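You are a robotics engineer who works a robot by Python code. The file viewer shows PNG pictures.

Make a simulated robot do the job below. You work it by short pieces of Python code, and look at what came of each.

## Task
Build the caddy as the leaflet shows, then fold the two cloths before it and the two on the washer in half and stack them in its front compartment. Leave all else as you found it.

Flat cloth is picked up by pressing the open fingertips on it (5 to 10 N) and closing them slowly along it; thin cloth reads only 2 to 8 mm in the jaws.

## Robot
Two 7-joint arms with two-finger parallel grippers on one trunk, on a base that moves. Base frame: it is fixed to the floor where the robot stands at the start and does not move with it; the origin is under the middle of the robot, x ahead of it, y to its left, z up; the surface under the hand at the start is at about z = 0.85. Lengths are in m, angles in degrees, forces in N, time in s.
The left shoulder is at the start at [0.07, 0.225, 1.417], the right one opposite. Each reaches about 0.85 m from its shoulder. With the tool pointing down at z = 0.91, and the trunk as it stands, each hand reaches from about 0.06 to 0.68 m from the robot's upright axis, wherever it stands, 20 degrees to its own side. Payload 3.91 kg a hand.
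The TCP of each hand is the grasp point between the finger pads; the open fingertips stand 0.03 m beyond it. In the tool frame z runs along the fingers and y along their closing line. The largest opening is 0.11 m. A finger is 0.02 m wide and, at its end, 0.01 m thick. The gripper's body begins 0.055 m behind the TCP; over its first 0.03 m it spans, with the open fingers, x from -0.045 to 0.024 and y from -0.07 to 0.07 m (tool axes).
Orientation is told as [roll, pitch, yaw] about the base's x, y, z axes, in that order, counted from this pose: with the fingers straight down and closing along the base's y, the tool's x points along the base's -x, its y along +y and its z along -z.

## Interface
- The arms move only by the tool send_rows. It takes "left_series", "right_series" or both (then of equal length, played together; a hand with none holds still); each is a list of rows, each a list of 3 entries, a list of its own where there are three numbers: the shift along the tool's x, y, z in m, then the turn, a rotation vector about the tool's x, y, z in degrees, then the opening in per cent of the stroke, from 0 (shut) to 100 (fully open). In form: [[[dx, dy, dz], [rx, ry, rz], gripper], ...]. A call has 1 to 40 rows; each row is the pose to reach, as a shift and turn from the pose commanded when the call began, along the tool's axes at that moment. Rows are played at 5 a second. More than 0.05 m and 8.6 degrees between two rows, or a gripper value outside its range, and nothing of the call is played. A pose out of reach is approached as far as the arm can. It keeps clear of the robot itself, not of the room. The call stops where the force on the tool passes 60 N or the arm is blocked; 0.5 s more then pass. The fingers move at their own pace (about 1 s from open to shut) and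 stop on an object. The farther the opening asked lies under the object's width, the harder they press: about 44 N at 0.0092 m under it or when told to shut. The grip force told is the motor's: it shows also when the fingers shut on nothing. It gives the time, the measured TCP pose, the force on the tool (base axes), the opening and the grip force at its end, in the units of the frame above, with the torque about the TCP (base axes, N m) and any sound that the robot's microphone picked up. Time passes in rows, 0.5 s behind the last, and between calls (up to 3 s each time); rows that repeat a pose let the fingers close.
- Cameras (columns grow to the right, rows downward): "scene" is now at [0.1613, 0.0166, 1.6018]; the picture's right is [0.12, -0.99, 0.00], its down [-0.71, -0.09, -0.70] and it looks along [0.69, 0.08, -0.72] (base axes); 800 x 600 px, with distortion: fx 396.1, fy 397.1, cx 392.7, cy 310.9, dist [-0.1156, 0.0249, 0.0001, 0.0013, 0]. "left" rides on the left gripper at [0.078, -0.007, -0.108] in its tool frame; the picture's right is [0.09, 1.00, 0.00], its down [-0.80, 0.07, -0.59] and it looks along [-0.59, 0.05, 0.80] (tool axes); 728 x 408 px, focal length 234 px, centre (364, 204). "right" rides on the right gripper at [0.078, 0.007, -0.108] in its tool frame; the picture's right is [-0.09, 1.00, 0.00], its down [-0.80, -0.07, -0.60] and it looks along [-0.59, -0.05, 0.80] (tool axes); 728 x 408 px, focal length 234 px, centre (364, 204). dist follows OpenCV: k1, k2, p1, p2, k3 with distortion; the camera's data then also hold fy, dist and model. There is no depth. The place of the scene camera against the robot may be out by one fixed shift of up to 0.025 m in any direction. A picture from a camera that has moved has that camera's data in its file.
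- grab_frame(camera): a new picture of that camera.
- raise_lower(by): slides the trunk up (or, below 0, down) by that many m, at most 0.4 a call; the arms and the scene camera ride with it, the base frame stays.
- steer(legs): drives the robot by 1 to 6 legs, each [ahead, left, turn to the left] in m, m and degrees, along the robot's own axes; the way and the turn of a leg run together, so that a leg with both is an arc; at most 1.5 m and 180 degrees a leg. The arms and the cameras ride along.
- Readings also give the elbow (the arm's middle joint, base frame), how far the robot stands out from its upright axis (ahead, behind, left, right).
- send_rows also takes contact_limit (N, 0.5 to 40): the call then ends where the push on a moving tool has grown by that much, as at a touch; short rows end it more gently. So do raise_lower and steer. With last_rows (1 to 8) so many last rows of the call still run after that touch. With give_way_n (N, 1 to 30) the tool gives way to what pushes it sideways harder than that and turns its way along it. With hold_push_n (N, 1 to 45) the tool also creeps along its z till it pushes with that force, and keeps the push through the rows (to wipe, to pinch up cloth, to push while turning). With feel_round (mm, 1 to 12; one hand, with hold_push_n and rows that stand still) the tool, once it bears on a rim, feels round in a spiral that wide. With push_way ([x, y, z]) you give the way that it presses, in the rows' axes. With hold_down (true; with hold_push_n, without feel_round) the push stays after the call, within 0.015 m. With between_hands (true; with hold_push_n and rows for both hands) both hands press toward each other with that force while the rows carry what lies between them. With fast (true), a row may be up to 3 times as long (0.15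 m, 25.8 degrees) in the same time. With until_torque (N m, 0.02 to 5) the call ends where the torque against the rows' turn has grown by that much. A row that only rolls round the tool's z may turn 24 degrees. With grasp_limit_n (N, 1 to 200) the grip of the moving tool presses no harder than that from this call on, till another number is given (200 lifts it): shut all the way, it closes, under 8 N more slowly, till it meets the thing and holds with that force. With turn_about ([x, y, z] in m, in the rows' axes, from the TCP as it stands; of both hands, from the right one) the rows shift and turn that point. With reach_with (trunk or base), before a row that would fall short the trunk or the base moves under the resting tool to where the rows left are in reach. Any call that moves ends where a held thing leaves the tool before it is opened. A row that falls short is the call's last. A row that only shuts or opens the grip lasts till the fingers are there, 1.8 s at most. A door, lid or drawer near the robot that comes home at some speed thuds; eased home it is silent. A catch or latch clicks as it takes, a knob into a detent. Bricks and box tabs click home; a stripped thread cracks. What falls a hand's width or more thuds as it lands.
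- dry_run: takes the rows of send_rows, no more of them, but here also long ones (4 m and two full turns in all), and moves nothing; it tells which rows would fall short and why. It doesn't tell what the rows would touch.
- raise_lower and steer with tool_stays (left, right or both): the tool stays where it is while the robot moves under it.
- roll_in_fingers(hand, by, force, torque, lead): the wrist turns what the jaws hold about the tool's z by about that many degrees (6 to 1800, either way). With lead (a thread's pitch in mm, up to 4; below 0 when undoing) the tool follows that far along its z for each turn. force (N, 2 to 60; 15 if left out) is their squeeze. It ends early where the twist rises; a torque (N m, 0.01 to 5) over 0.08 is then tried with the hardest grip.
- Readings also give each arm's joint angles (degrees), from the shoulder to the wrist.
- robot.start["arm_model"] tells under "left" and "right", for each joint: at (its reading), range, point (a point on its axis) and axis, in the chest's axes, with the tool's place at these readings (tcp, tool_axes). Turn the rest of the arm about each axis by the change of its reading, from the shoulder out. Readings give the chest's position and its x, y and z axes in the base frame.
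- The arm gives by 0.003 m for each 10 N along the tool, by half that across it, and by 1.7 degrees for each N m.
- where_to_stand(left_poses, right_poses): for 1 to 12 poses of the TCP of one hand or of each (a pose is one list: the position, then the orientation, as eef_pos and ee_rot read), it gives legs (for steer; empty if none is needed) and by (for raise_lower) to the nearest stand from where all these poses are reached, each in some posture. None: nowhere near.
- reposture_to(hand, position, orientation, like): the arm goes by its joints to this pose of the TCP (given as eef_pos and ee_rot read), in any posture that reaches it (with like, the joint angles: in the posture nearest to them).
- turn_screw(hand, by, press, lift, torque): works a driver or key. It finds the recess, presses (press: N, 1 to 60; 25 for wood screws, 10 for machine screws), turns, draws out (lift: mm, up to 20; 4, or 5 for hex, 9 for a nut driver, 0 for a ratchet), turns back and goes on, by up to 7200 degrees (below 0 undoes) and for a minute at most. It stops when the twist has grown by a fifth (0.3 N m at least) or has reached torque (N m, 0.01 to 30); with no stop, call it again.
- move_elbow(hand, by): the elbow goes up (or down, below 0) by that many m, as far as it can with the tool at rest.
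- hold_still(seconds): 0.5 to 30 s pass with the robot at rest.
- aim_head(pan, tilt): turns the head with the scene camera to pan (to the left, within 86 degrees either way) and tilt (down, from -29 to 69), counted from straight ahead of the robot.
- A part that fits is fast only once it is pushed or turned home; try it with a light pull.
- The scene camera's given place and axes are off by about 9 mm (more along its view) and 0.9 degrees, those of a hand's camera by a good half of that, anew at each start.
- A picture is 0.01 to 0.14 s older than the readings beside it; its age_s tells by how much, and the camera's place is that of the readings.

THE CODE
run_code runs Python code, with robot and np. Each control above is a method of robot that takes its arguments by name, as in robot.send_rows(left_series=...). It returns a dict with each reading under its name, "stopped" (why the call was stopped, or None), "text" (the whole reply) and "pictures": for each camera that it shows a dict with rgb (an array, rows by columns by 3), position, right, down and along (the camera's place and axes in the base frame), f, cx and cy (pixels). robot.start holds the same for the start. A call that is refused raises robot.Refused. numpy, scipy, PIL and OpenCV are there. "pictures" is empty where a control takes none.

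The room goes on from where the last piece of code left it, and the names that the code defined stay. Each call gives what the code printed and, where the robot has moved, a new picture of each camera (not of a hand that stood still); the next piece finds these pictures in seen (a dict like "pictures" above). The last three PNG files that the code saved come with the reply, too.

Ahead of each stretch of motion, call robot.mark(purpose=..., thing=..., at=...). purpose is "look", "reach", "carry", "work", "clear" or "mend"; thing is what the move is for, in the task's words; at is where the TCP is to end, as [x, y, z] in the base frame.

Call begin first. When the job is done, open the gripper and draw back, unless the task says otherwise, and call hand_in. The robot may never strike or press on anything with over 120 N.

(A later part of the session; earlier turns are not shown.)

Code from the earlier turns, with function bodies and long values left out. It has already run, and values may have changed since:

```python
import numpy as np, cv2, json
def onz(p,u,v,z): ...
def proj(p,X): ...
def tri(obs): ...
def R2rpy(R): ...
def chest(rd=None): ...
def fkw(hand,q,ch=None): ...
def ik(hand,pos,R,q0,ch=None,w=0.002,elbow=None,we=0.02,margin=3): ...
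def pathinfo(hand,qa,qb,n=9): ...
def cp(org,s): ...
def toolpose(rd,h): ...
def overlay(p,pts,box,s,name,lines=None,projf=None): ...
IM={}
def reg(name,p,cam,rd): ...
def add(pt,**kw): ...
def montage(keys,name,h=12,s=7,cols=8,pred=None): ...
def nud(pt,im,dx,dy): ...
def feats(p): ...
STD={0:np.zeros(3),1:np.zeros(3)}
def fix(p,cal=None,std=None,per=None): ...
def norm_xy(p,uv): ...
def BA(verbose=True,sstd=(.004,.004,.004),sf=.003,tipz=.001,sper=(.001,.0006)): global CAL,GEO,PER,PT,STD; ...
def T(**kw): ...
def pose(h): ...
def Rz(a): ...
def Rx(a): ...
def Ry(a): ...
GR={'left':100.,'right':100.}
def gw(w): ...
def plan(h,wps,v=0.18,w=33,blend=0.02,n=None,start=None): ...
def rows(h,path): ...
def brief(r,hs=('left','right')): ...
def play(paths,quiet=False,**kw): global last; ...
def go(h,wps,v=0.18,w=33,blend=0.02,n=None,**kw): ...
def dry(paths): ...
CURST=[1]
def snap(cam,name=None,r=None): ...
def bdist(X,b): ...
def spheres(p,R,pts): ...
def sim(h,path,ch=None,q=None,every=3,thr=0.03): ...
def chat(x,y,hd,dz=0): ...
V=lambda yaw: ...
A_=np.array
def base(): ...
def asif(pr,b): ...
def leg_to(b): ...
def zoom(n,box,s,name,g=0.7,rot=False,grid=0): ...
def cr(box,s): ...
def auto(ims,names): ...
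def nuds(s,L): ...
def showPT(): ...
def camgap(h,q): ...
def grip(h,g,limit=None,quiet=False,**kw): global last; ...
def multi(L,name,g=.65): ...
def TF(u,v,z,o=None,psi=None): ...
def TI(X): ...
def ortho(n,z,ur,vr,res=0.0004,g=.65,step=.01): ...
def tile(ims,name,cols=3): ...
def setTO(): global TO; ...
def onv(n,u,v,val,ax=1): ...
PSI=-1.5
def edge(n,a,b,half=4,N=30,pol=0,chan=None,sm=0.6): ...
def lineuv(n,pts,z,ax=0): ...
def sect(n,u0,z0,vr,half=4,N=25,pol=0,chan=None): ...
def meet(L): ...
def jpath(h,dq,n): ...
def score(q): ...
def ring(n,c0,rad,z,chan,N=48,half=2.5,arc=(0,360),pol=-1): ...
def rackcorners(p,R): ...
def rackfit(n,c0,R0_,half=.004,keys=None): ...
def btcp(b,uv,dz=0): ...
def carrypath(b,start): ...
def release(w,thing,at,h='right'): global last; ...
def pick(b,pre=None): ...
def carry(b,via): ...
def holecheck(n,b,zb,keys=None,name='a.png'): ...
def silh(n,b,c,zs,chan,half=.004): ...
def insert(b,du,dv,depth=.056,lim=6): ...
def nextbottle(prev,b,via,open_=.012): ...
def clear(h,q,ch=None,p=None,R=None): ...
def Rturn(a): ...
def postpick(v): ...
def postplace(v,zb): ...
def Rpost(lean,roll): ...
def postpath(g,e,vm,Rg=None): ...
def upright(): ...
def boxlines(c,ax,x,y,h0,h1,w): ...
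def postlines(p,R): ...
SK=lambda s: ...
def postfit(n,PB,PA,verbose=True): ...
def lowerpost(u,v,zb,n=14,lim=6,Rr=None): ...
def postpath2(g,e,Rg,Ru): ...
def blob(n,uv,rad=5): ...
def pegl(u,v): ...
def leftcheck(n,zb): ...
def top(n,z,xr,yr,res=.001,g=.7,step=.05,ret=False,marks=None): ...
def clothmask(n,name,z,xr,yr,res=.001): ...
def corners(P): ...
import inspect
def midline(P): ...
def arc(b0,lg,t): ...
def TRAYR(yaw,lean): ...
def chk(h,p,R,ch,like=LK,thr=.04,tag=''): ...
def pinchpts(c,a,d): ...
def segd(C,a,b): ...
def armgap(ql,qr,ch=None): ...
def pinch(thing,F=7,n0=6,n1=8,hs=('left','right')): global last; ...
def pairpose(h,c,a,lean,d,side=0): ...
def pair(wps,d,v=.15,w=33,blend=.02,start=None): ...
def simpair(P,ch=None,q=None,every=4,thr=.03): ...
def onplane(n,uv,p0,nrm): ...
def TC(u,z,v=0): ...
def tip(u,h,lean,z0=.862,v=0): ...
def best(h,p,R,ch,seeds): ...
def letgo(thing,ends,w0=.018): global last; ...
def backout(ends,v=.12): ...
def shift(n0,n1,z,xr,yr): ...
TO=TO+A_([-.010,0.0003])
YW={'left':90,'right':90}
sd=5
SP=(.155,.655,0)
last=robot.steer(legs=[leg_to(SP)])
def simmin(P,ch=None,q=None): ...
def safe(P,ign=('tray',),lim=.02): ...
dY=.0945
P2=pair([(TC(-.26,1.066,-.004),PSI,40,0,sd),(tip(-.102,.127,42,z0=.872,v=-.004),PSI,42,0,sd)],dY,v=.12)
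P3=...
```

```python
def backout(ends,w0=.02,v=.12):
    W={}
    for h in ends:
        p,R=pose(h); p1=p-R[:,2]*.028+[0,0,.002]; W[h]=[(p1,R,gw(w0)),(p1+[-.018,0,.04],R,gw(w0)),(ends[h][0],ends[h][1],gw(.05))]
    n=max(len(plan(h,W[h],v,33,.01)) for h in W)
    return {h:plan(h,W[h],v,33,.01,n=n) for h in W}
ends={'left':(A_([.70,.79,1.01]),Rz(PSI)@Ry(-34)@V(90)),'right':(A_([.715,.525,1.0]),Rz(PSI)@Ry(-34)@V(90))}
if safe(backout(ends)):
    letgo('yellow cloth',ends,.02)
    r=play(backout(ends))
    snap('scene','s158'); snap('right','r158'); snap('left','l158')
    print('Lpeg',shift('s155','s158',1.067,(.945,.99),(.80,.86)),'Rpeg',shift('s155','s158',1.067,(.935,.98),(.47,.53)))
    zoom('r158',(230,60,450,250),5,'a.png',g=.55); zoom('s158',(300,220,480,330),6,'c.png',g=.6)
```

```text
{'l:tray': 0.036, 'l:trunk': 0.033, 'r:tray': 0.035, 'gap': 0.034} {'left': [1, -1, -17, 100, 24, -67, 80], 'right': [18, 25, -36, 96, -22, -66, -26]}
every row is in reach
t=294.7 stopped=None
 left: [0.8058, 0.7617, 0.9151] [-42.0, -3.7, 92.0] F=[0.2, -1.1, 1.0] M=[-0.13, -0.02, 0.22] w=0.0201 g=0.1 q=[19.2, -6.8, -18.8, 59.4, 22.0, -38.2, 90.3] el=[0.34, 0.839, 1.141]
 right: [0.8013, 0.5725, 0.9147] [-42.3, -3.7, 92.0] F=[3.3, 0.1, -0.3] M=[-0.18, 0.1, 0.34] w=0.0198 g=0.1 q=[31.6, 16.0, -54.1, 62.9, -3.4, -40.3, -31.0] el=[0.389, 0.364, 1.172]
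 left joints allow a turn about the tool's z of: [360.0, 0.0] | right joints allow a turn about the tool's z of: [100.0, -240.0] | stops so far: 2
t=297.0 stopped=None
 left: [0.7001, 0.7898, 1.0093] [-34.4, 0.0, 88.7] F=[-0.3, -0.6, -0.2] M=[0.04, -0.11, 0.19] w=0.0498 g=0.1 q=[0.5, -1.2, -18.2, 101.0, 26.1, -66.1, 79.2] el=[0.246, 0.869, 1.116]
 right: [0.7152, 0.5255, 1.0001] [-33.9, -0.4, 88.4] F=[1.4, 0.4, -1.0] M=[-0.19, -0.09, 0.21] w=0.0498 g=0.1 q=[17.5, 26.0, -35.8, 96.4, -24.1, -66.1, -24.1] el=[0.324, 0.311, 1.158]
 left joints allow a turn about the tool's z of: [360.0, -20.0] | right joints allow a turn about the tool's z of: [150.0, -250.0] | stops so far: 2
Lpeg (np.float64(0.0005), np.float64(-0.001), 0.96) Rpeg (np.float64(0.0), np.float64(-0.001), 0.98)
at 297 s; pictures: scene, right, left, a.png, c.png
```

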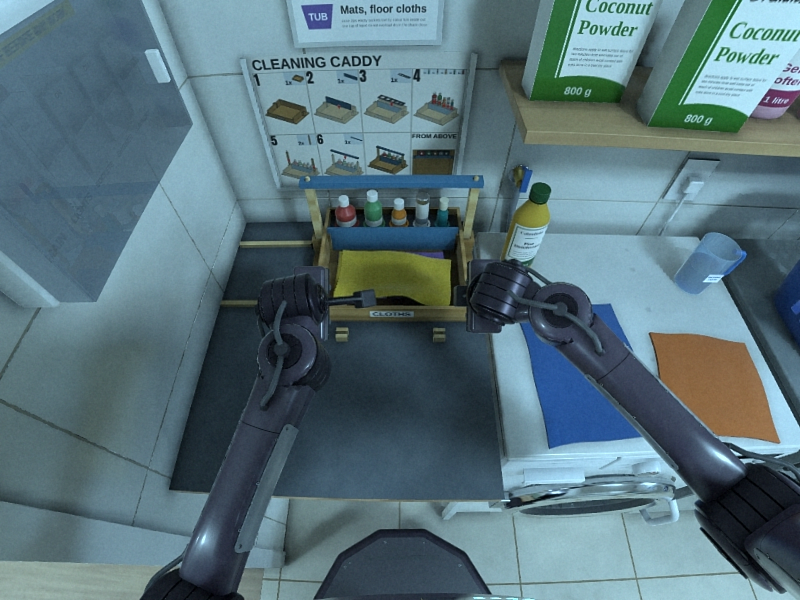

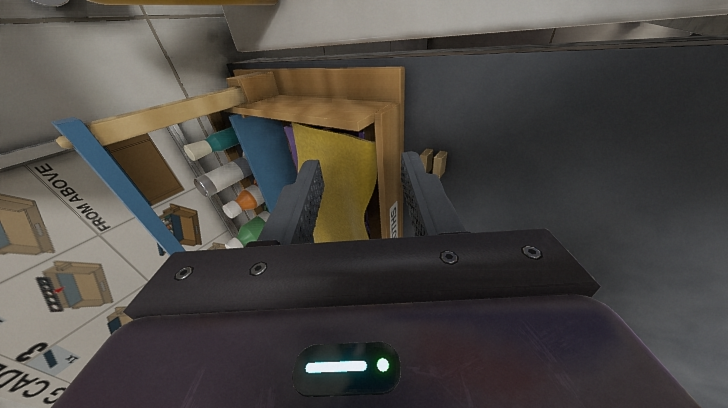

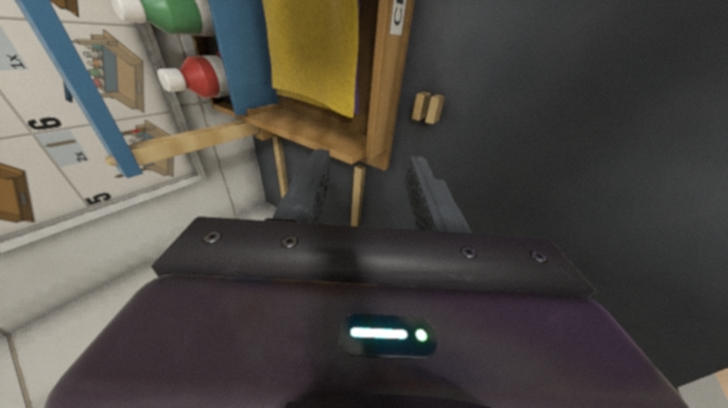

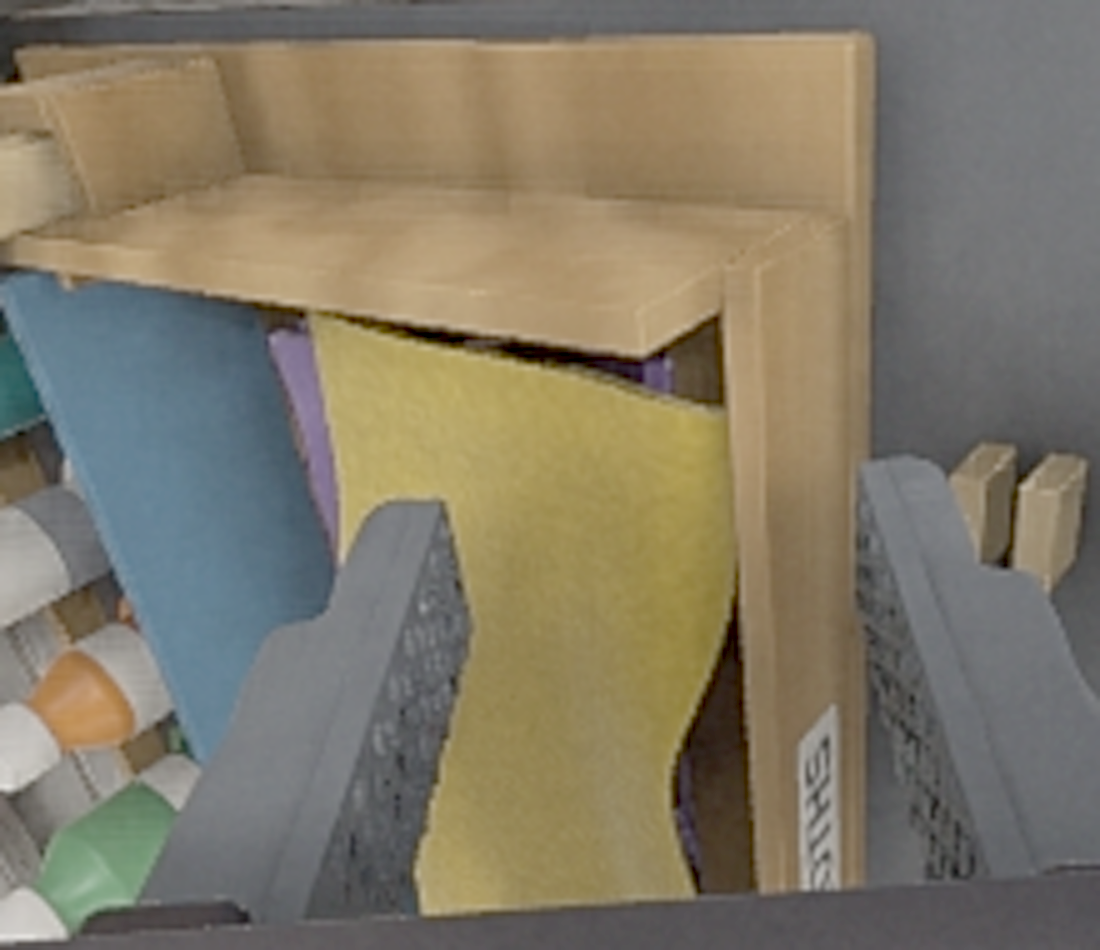

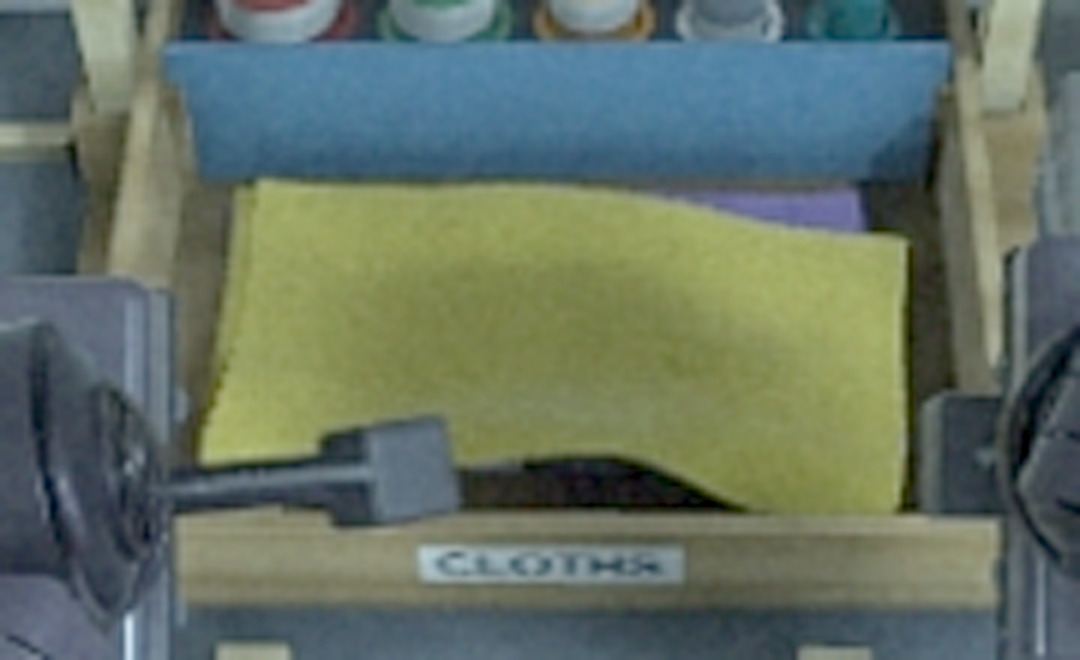

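```python
tile([ortho(n,.884,(-.29,-.06),(-.17,.17),.0006,step=.02) for n in ('s158','r158','l158')],'a.png',2)
zoom('l158',(230,0,430,150),6,'b.png',g=.5); zoom('r158',(275,105,395,245),8,'c.png',g=.4)
```

```text
at 297 s; pictures: a.png, b.png, c.png
```

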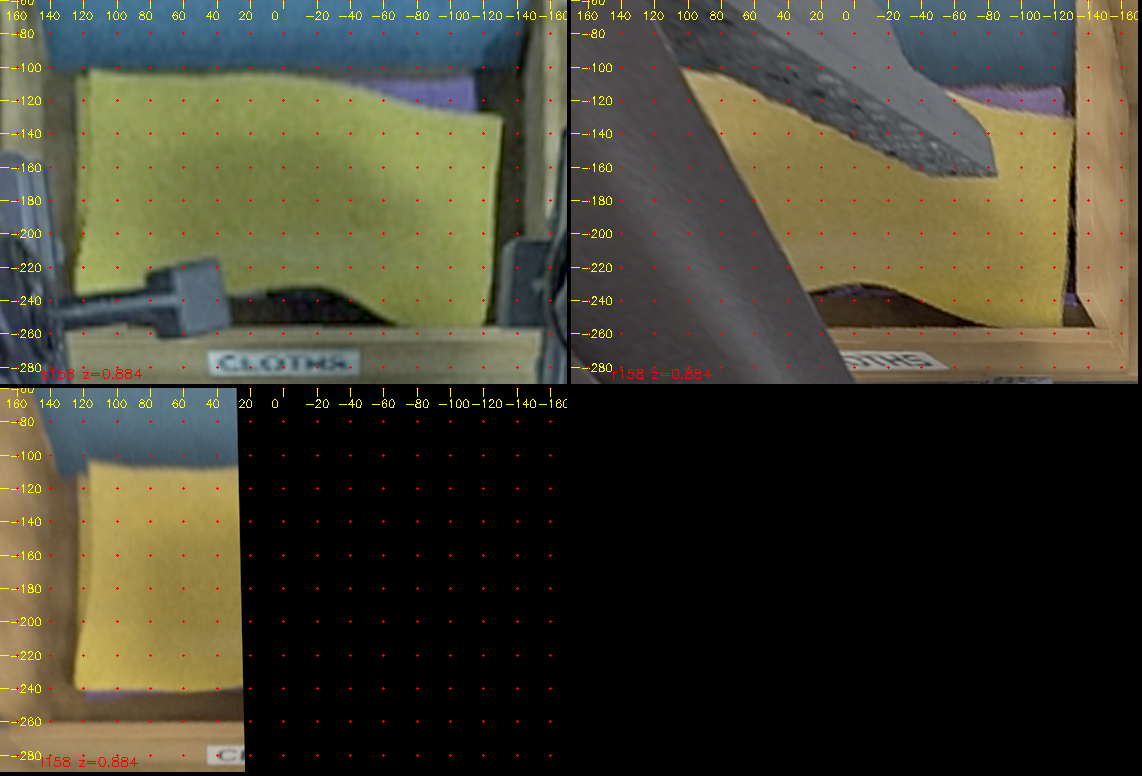

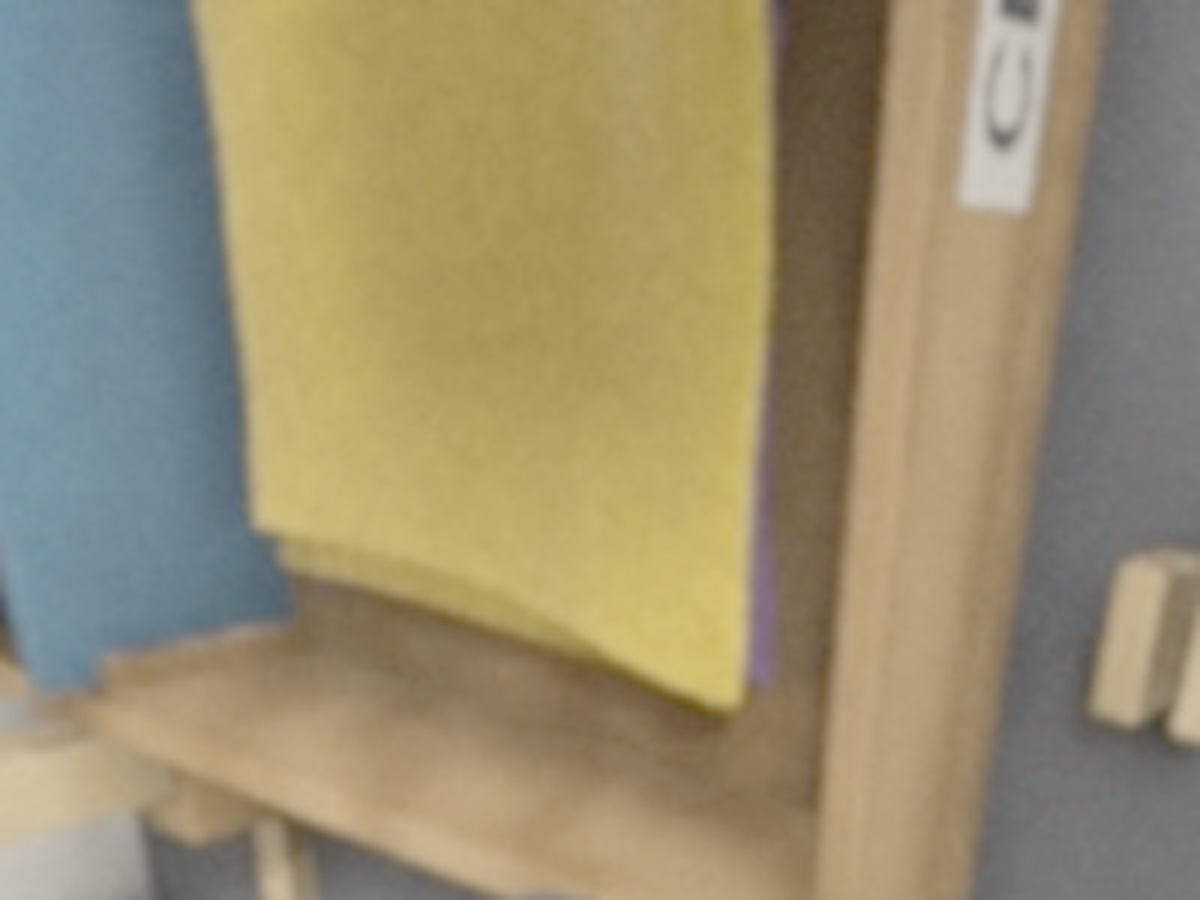

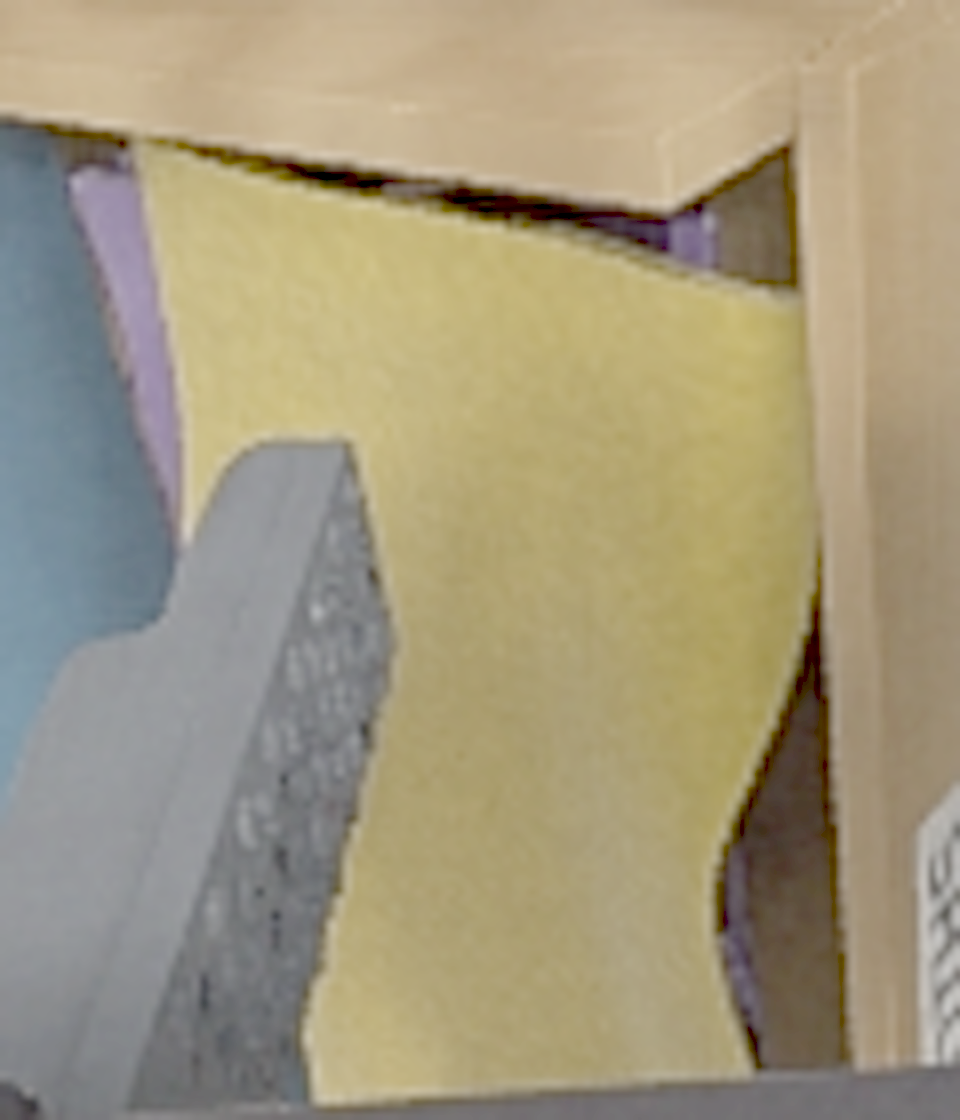

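```python
def ymask(n,name):
    hsv=cv2.cvtColor(IM[n]['rgb'],cv2.COLOR_RGB2HSV); return hsv
def orth_raw(n,z,ur,vr,res):
    f=fix(IM[n]); us=np.arange(ur[1],ur[0],-res); vs=np.arange(vr[1],vr[0],-res); U,Vv=np.meshgrid(us,vs,indexing='ij')
    P=(Rz(PSI)@np.stack([U.ravel(),Vv.ravel(),np.full(U.size,z)])).T+[TO[0],TO[1],0]; uv=proj(f,P).reshape(U.shape+(2,)).astype(np.float32)
    return cv2.remap(f['rgb'],uv[...,0],uv[...,1],cv2.INTER_LINEAR),us,vs
def yel(im): im=im.astype(float); return (im[...,0]+im[...,1])/2-im[...,2]
def redge(n,z,u,vr=(-.14,-.09)):
    im,us,vs=orth_raw(n,z,(u-.002,u+.002),vr,.0005); y=im.astype(float)[...,1].mean(0); top_=np.median(y[:30]); i=np.argmax(y<top_*.62); return vs[i]
for u in np.arange(-.135,-.256,-.015):
    zs=np.arange(.865,.915,.002); d=[redge('s158',z,u)-redge('r158',z,u) for z in zs]; i=int(np.argmin(np.abs(d))); print(round(u,3),round(zs[i],3),round(redge('s158',zs[i],u),3))
for uv in [(362,139),(366,128),(372,138),(379,154),(346,112),(272,96)]:
    print(uv,[TI(onz(fix(IM['r157']),*uv,z)).round(3).tolist() for z in (.88,.89,.90)])
```

```text
-0.135 0.883 -0.131
-0.15 0.883 -0.13
-0.165 0.881 -0.128
-0.18 0.881 -0.127
-0.195 0.881 -0.127
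-0.21 0.881 -0.126
-0.225 0.881 -0.126
-0.24 0.879 -0.123
-0.255 0.865 -0.09
(362, 139) [[-0.206, -0.109, 0.88], [-0.216, -0.116, 0.89], [-0.225, -0.122, 0.9]]
(366, 128) [[-0.21, -0.117, 0.88], [-0.219, -0.123, 0.89], [-0.229, -0.129, 0.9]]
(372, 138) [[-0.214, -0.112, 0.88], [-0.223, -0.118, 0.89], [-0.232, -0.125, 0.9]]
(379, 154) [[-0.22, -0.102, 0.88], [-0.228, -0.11, 0.89], [-0.236, -0.117, 0.9]]
(346, 112) [[-0.194, -0.124, 0.88], [-0.205, -0.129, 0.89], [-0.216, -0.135, 0.9]]
(272, 96) [[-0.105, -0.121, 0.88], [-0.125, -0.127, 0.89], [-0.145, -0.132, 0.9]]
at 297 s; pictures: none, as the robot has not moved
```

```python
zoom('s156',(400,205,470,275),12,'a.png',g=.55); zoom('r156',(340,70,490,190),6,'b.png',g=.55); zoom('s155',(420,310,480,370),12,'c.png',g=.55)
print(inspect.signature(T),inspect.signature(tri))
for uv in [(467,88),(450,96),(438,117),(420,133),(400,139),(376,127),(443,84)]:
    print(uv,[TI(onplane('r156',uv,TF(0,v,0),Rz(PSI)@[0,1,0])).round(3).tolist() for v in (-.118,-.128)])
```

```text
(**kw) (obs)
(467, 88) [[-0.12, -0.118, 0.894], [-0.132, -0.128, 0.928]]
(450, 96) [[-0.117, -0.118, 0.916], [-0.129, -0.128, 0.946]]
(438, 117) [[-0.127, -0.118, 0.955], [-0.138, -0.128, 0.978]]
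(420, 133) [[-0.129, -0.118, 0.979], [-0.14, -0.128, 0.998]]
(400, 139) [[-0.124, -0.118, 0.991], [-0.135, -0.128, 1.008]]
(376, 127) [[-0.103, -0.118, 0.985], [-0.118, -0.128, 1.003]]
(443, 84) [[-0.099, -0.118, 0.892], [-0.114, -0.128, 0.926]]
at 297 s; pictures: a.png, b.png, c.png
```

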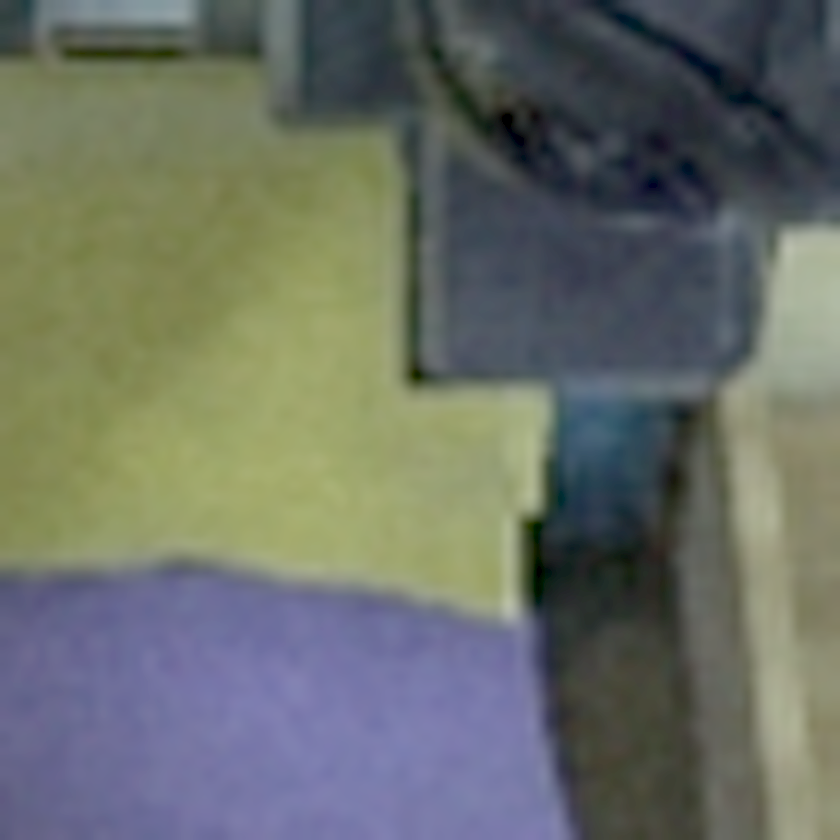

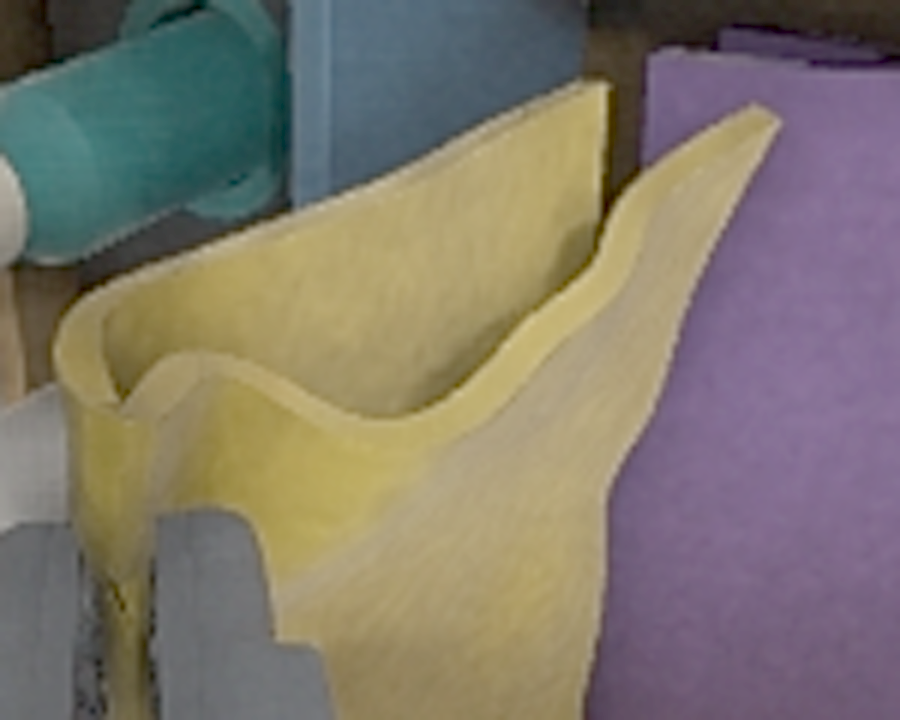

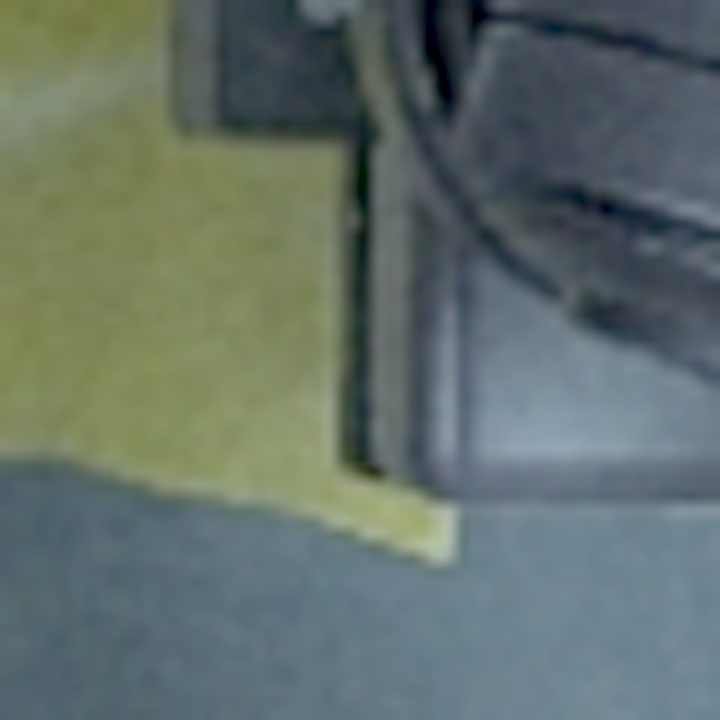

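```python
Pb_=clothmask('s153','blue',.854,(.45,.85),(.12,.45)); print(midline(Pb_))
Po_=clothmask('s158','orange',.854,(.44,.78),(-.14,.17)); print(midline(Po_))
SB=(.11,.35,0); b0=base(); lg=leg_to(SB); ok=True
for t in np.linspace(0,1,6):
    ch=chat(*arc(b0,lg,t)); c={h:clear(h,A_(last[h+'_joint angles']),ch) for h in YW}; print(round(t,1),{h:{k:round(v,3) for k,v in c[h].items() if v<.06} for h in c}); ok&=min(min(x.values()) for x in c.values())>.02
if ok:
    robot.mark(purpose="reach",thing="blue cloth",at=[0.648,0.21,0.884])
    last=robot.steer(legs=[lg]); brief(last); print(base())
    CURST[0]=7; STD[7]=np.zeros(3); snap('scene','s159'); snap('right','r159'); snap('left','l159')
```

```text
{'c': array([0.6486, 0.2853]), 'a': np.float64(2.5804739640483607), 'l': np.float64(0.10918942197613819), 'r': np.float64(-0.11373497923647971), 'f': np.float64(0.14903083604877906), 'n': np.float64(-0.14771494801185486), 'k': {'FL': array([0.787, 0.404]), 'FR': array([0.798, 0.185]), 'NR': array([0.502, 0.172]), 'NL': array([0.492, 0.392])}}
{'c': array([0.6103, 0.0163]), 'a': np.float64(-3.360733355925294), 'l': np.float64(0.11551064019827452), 'r': np.float64(-0.10291378163752865), 'f': np.float64(0.09980468322876666), 'n': np.float64(-0.10152222288854125), 'k': {'FL': array([0.721, 0.117]), 'FR': array([ 0.689, -0.092]), 'NR': array([ 0.48 , -0.061]), 'NL': array([0.505, 0.064])}}
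0.0 {'left': {'trunk': 0.033}, 'right': {'cam': 0.057}}
0.2 {'left': {'trunk': 0.033}, 'right': {'cam': 0.057}}
0.4 {'left': {'trunk': 0.033}, 'right': {'cam': 0.057}}
0.6 {'left': {'trunk': 0.033}, 'right': {'cam': 0.057}}
0.8 {'left': {'trunk': 0.033}, 'right': {'cam': 0.057}}
1.0 {'left': {'trunk': 0.033}, 'right': {'cam': 0.057}}
t=299.1 stopped=None
 left: [0.6539, 0.4808, 1.0101] [-34.3, 0.0, 88.9] F=[0.5, -2.2, -0.5] M=[0.1, 0.01, 0.28] w=0.0498 g=0.0 q=[0.3, -1.6, -17.4, 101.1, 25.4, -66.2, 79.1] el=[0.199, 0.558, 1.116]
 right: [0.6697, 0.2162, 1.0] [-33.9, -0.5, 88.7] F=[1.9, -0.2, -0.4] M=[-0.05, -0.02, 0.38] w=0.0498 g=0.0 q=[17.7, 25.9, -36.1, 96.4, -23.9, -66.3, -24.0] el=[0.281, 0.002, 1.158]
 stops so far: 2
[0.1092 0.348  0.3   ]
at 299 s; pictures: scene, right, left
```

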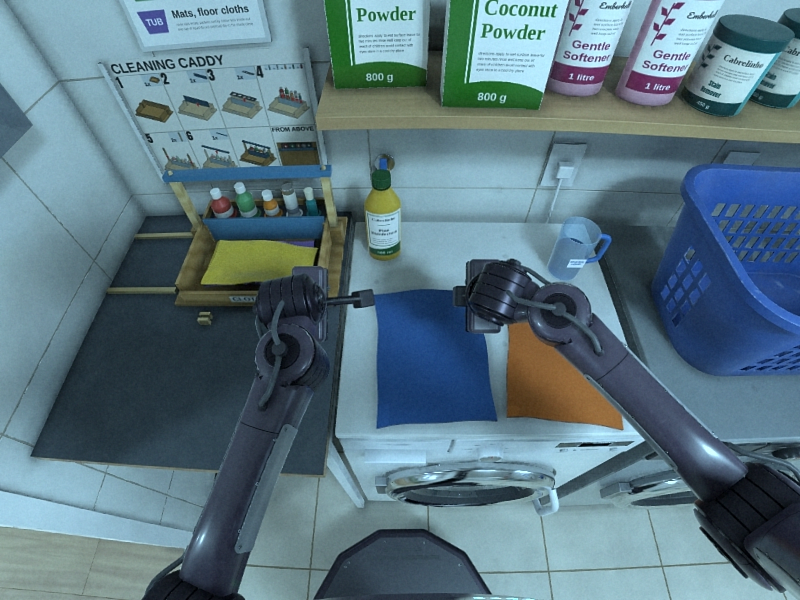

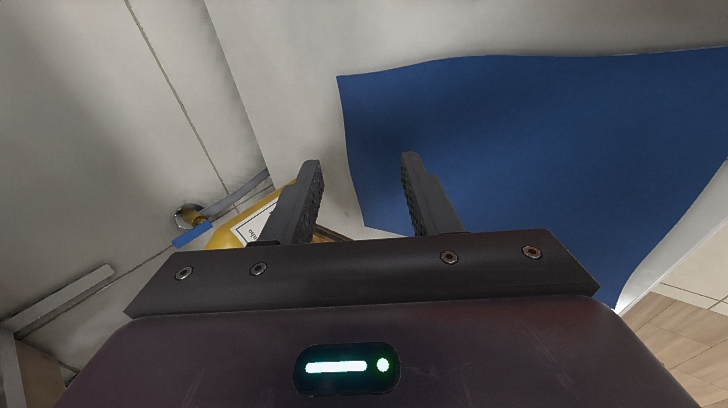

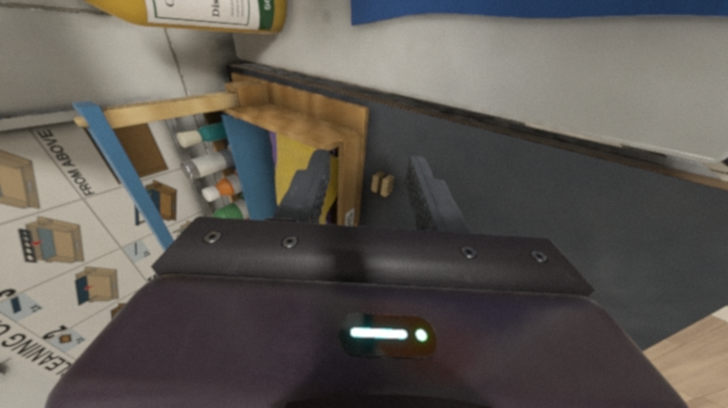

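```python
tile([top(n,.854,(.45,.85),(.12,.45),.0006) for n in ('s159','r159')],'a.png',2)
zoom('s159',(180,215,350,310),6,'b.png',g=.6)
for uv in [(337,76),(365,226),(615,310)]: print(onz(fix(IM['r159']),*uv,.854).round(4))
for uv in [(378,428),(497,420),(375,293)]: print(onz(fix(IM['s159']),*uv,.854).round(4))
YW={'left':-90,'right':90}
CB=A_([.6465,.286]); aB=2.7; dB=.079
pl,Rl=pairpose('left',[CB[0],CB[1],.889],aB,0,dB); pr,Rr_=pairpose('right',[CB[0],CB[1],.889],aB,0,dB)
ql=A_(last['left_joint angles']); qr=A_(last['right_joint angles'])
eL=pl+[0,.03,.05]; qe,e,a,pts=ik('left',eL,Rl,[15,0,-25,75,0,-90,-70]); print(qe.round(),e,pts[3].round(2))
for t in np.linspace(0,1,9):
    q=ql+(qe-ql)*t; p,R,pts=fkw('left',q); print(q.round(),p.round(3),pts[3].round(2),{k:round(v,3) for k,v in clear('left',q).items() if v<.05},'gap %.3f'%armgap(q,qr))
```

```text
[0.7973 0.182  0.854 ]
[0.7872 0.4016 0.854 ]
[0.4893 0.3923 0.854 ]
[0.4889 0.3874 0.854 ]
[0.5003 0.1694 0.854 ]
[0.7914 0.3987 0.854 ]
[ 21.  -8. -19.  68.   2. -90. -69.] 5.548786438550664e-06 [0.3  0.52 1.15]
[  0.  -2. -17. 101.  25. -66.  79.] [0.65  0.478 1.012] [0.2  0.55 1.12] {'trunk': 0.031} gap 0.110
[  3.  -2. -18.  97.  22. -69.  61.] [0.654 0.464 0.998] [0.21 0.55 1.12] {'trunk': 0.032} gap 0.109
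[  6.  -3. -18.  93.  19. -72.  42.] [0.655 0.45  0.985] [0.23 0.54 1.12] {'trunk': 0.033} gap 0.113
[  8.  -4. -18.  89.  16. -75.  24.] [0.656 0.437 0.973] [0.24 0.54 1.12] {'cam': 0.048, 'trunk': 0.037} gap 0.099
[ 11.  -5. -18.  84.  13. -78.   5.] [0.655 0.426 0.963] [0.25 0.53 1.13] {'cam': 0.042, 'trunk': 0.042} gap 0.080
[ 13.  -6. -18.  80.  11. -81. -13.] [0.653 0.416 0.955] [0.27 0.53 1.13] {'cam': 0.039, 'trunk': 0.048} gap 0.069
[ 16.  -6. -19.  76.   8. -84. -32.] [0.65  0.407 0.948] [0.28 0.53 1.14] {'cam': 0.037} gap 0.068
[ 19.  -7. -19.  72.   5. -87. -50.] [0.647 0.4   0.943] [0.29 0.52 1.14] {'cam': 0.045} gap 0.074
[ 21.  -8. -19.  68.   2. -90. -69.] [0.643 0.395 0.939] [0.3  0.52 1.15] {} gap 0.087
at 299 s; pictures: a.png, b.png
```

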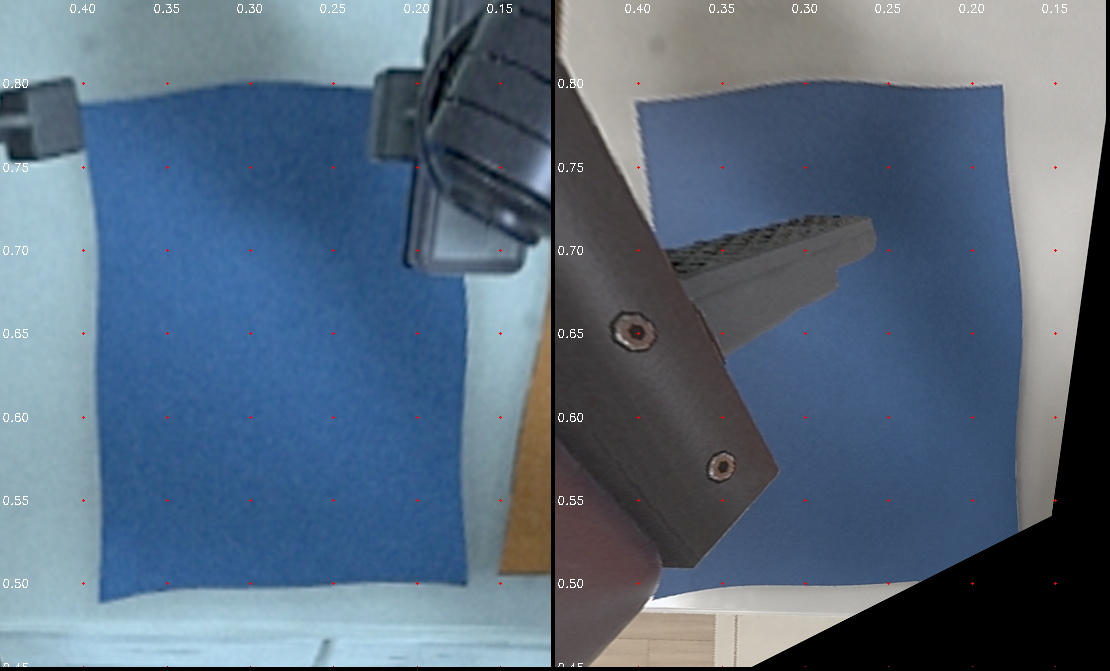

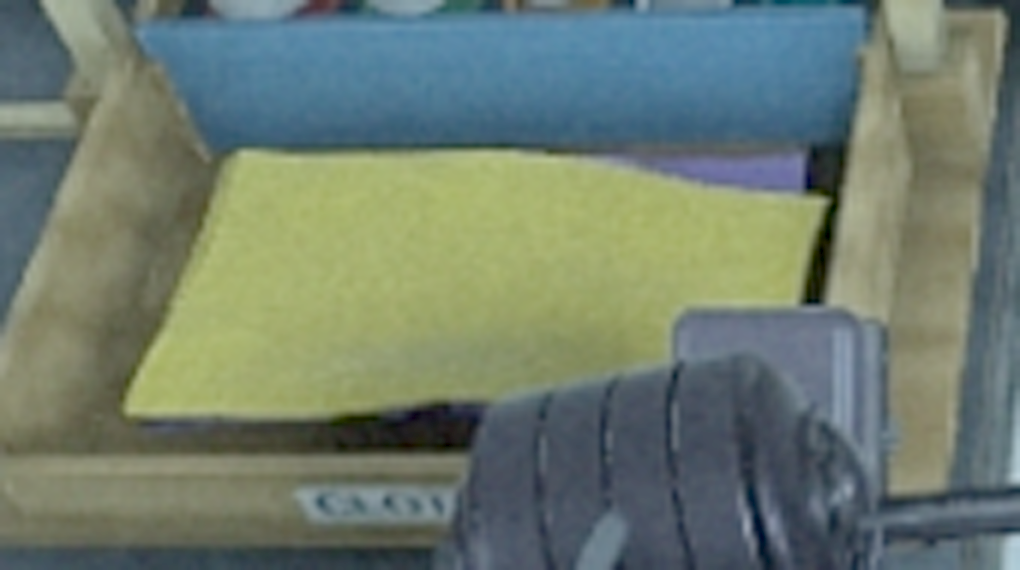

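```python
CB=A_([.645,.281]); aB=2.8; dB=.077
pl,Rl=pairpose('left',[CB[0],CB[1],.889],aB,0,dB); pr,Rr_=pairpose('right',[CB[0],CB[1],.889],aB,0,dB)
eL=pl+[0,.035,.05]; qe,e,a,pts=ik('left',eL,Rl,[20,-2,-24,70,0,-90,-66]); print(qe.round(),e)
robot.mark(purpose="reach",thing="blue cloth",at=[float(x) for x in pl-[0,0,.005]])
last=robot.reposture_to(hand='left',position=eL.tolist(),orientation=[float(x) for x in R2rpy(Rl)],like=[float(x) for x in qe]); brief(last,('left',))
b_=plan('right',[(pr+[0.003,0,.04],Ry(-4)@Rr_,None),(pr,Rr_,None)],v=.12,w=33,blend=.012)
a_=plan('left',[(pl+[0,0,.02],Rl,None),(pl,Rl,None)],n=len(b_),v=.05,blend=.008)
P5={'left':a_,'right':b_}
if not last['stopped'] and safe(P5,lim=.01):
    r=play(P5); snap('scene','s160'); snap('right','r160'); snap('left','l160')
```

```text
[ 21.  -8. -19.  68.  -0. -90. -67.] 1.9115278696668652e-06
t=302.5 stopped=None
 left: [0.6411, 0.3918, 0.9394] [-0.1, -0.1, -87.2] F=[-0.3, 0.1, 0.6] M=[-0.09, -0.03, 0.06] w=0.0498 g=0.0 q=[20.9, -7.9, -19.2, 68.6, -5.6, -90.7, -61.3] el=[0.302, 0.525, 1.146]
 stops so far: 2
{'r:cam': 0.041} {'left': [26, -11, -22, 53, -4, -80, -59], 'right': [26, 4, -12, 57, -46, -78, -37]}
every row is in reach
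t=305.7 stopped=None
 left: [0.6414, 0.3585, 0.8886] [-0.1, 0.0, -87.1] F=[-0.3, 0.1, 0.1] M=[-0.09, 0.03, 0.2] w=0.0498 g=0.1 q=[26.1, -9.0, -23.2, 53.4, -15.0, -80.3, -48.0] el=[0.325, 0.518, 1.158]
 right: [0.6498, 0.2046, 0.8882] [-0.1, 0.2, 92.8] F=[0.7, -0.9, 1.4] M=[0.26, 0.06, 0.18] w=0.0498 g=0.0 q=[25.8, 4.4, -12.8, 57.7, -48.9, -77.8, -34.4] el=[0.329, 0.104, 1.154]
 left joints allow a turn about the tool's z of: [250.0, 0.0] | right joints allow a turn about the tool's z of: [180.0, -230.0] | stops so far: 2
at 306 s; pictures: scene, right, left
```

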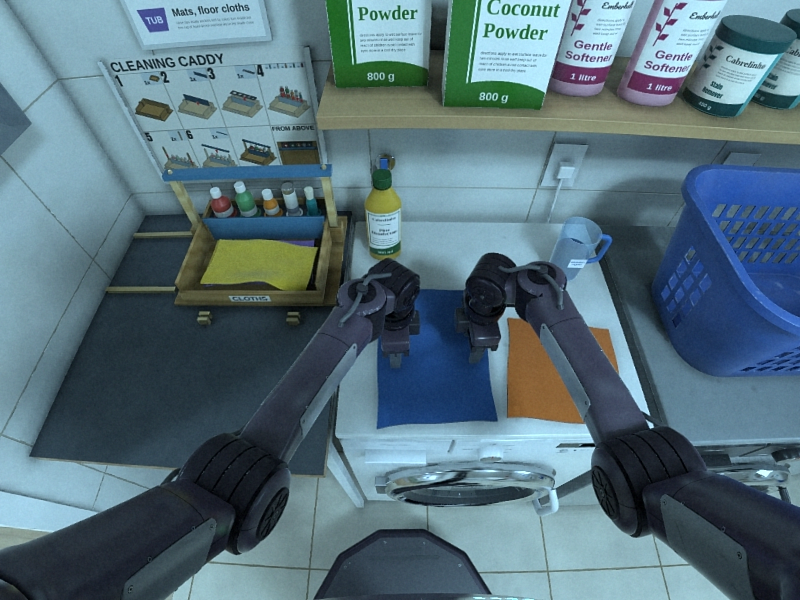

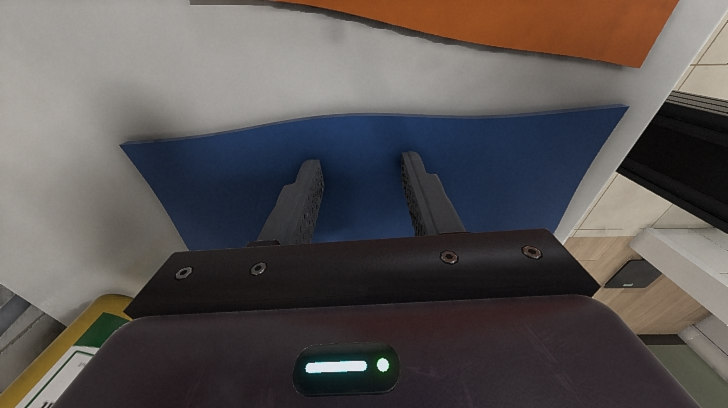

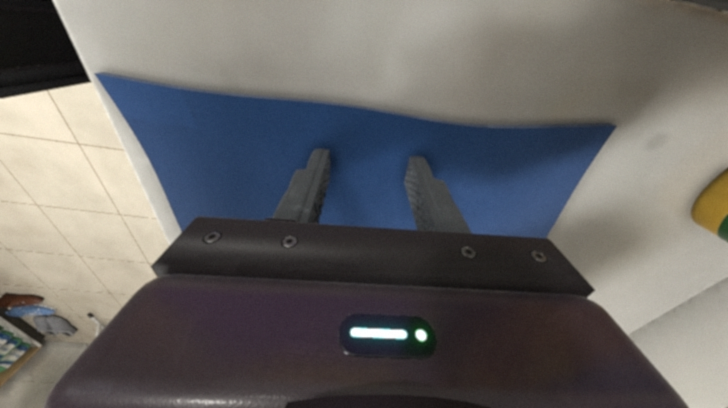

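```python
def pinch(thing,F=7,hs=('left','right')):
    global last
    robot.mark(purpose="work",thing=thing,at=[float(x) for x in pose(hs[-1])[0]-[0,0,.005]])
    ser={h+'_series':[[[0,0,0],[0,0,0],float(g)] for g in [GR[h]]*4+[gw(w) for w in (.041,.032,.024,.016)]+[0,0,0]] for h in hs}
    last=robot.send_rows(**ser,hold_push_n=F)
    for h in hs: GR[h]=0
    brief(last,hs)
pinch('blue cloth')
snap('scene','s161'); snap('right','r161'); snap('left','l161')
zoom('s161',(190,225,340,310),7,'b.png',g=.6)
```

```text
t=308.4 stopped=stopped in row 7 (right hand): the held thing left the tool; the commanded pose is now the measured one
 left: [0.6429, 0.3581, 0.8854] [-0.2, 0.1, -87.1] F=[-0.1, 0.9, 1.8] M=[-0.01, 0.05, 0.17] w=0.0241 g=1.3 q=[26.9, -9.2, -23.4, 51.7, -14.8, -79.6, -48.0] el=[0.329, 0.517, 1.161]
 right: [0.6511, 0.2052, 0.8851] [0.2, 0.1, 92.8] F=[-0.4, -0.1, 3.2] M=[0.05, 0.01, 0.14] w=0.0228 g=0.7 q=[26.6, 4.4, -13.3, 56.1, -48.3, -77.1, -34.8] el=[0.333, 0.104, 1.156]
 left joints allow a turn about the tool's z of: [250.0, 0.0] | right joints allow a turn about the tool's z of: [180.0, -230.0] | stops so far: 2 | stopped in row 7 (right hand): the held thing left the tool; the commanded pose is now the measured one
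at 308 s; pictures: scene, right, left, b.png
```

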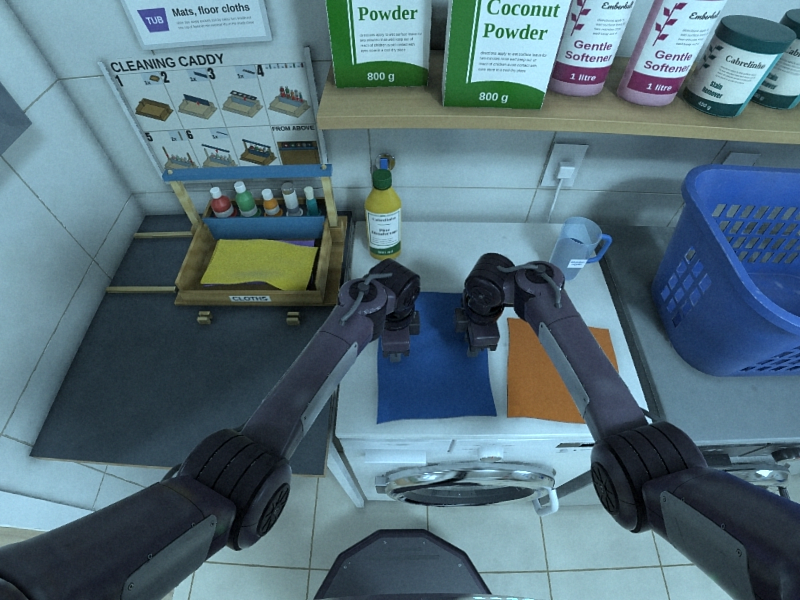

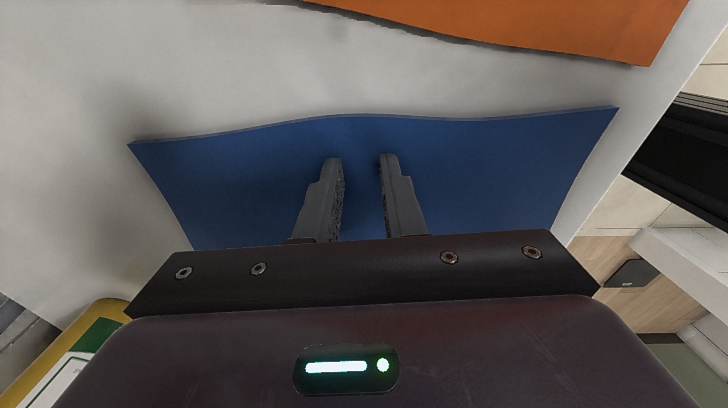

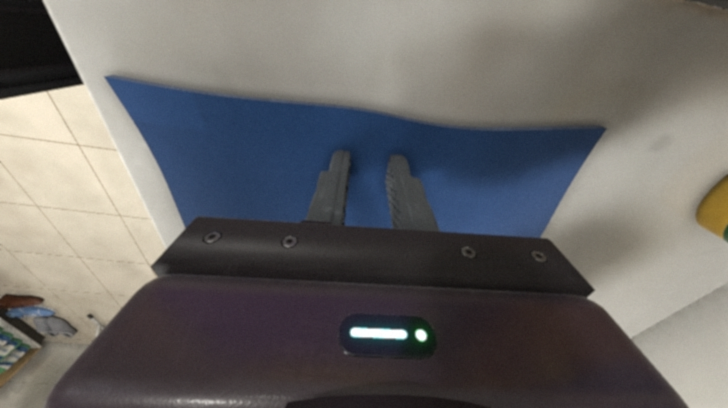

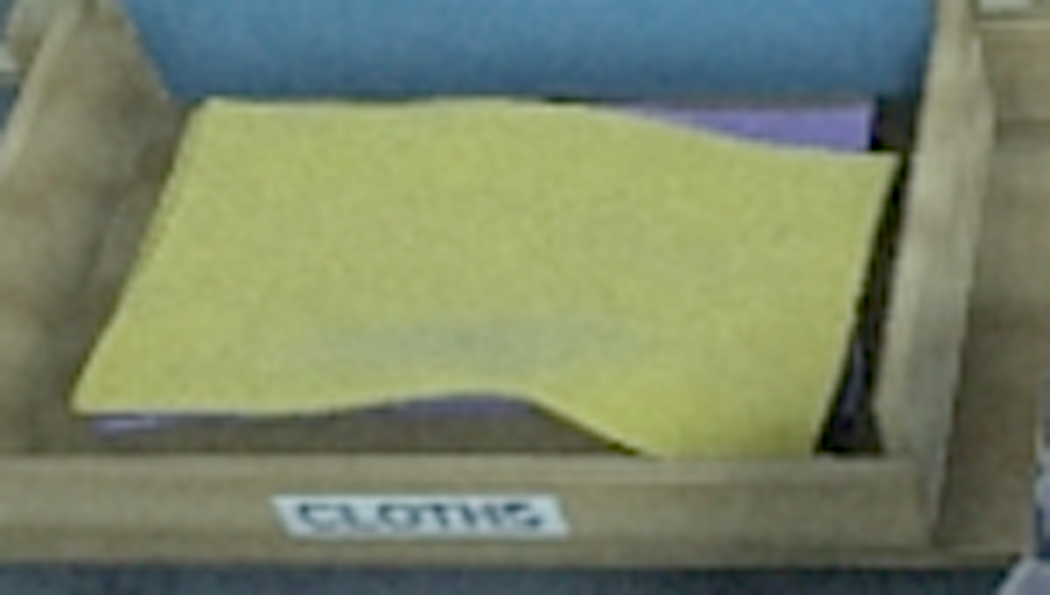

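```python
for n,uvs in (('r160',[(120,146),(628,106)]),('r161',[(127,145),(619,107)]),('l160',[(615,125),(96,73)]),('l161',[(605,127),(106,77)])):
    X=[onz(fix(IM[n]),*uv,.854) for uv in uvs]; print(n,X[0].round(4),X[1].round(4),round(np.linalg.norm(X[0]-X[1]),4),((X[0]+X[1])/2).round(4))
zoom('r161',(260,90,470,250),5,'a.png',g=.4); zoom('l161',(260,90,470,250),5,'b.png',g=.6)
```

```text
r160 [0.7967 0.1849 0.854 ] [0.5001 0.1724 0.854 ] 0.2969 [0.6484 0.1786 0.854 ]
r161 [0.789  0.1837 0.854 ] [0.5087 0.1728 0.854 ] 0.2806 [0.6489 0.1782 0.854 ]
l160 [0.7846 0.4015 0.854 ] [0.4899 0.39   0.854 ] 0.2949 [0.6373 0.3958 0.854 ]
l161 [0.7773 0.3998 0.854 ] [0.4985 0.3892 0.854 ] 0.2791 [0.6379 0.3945 0.854 ]
at 308 s; pictures: a.png, b.png
```

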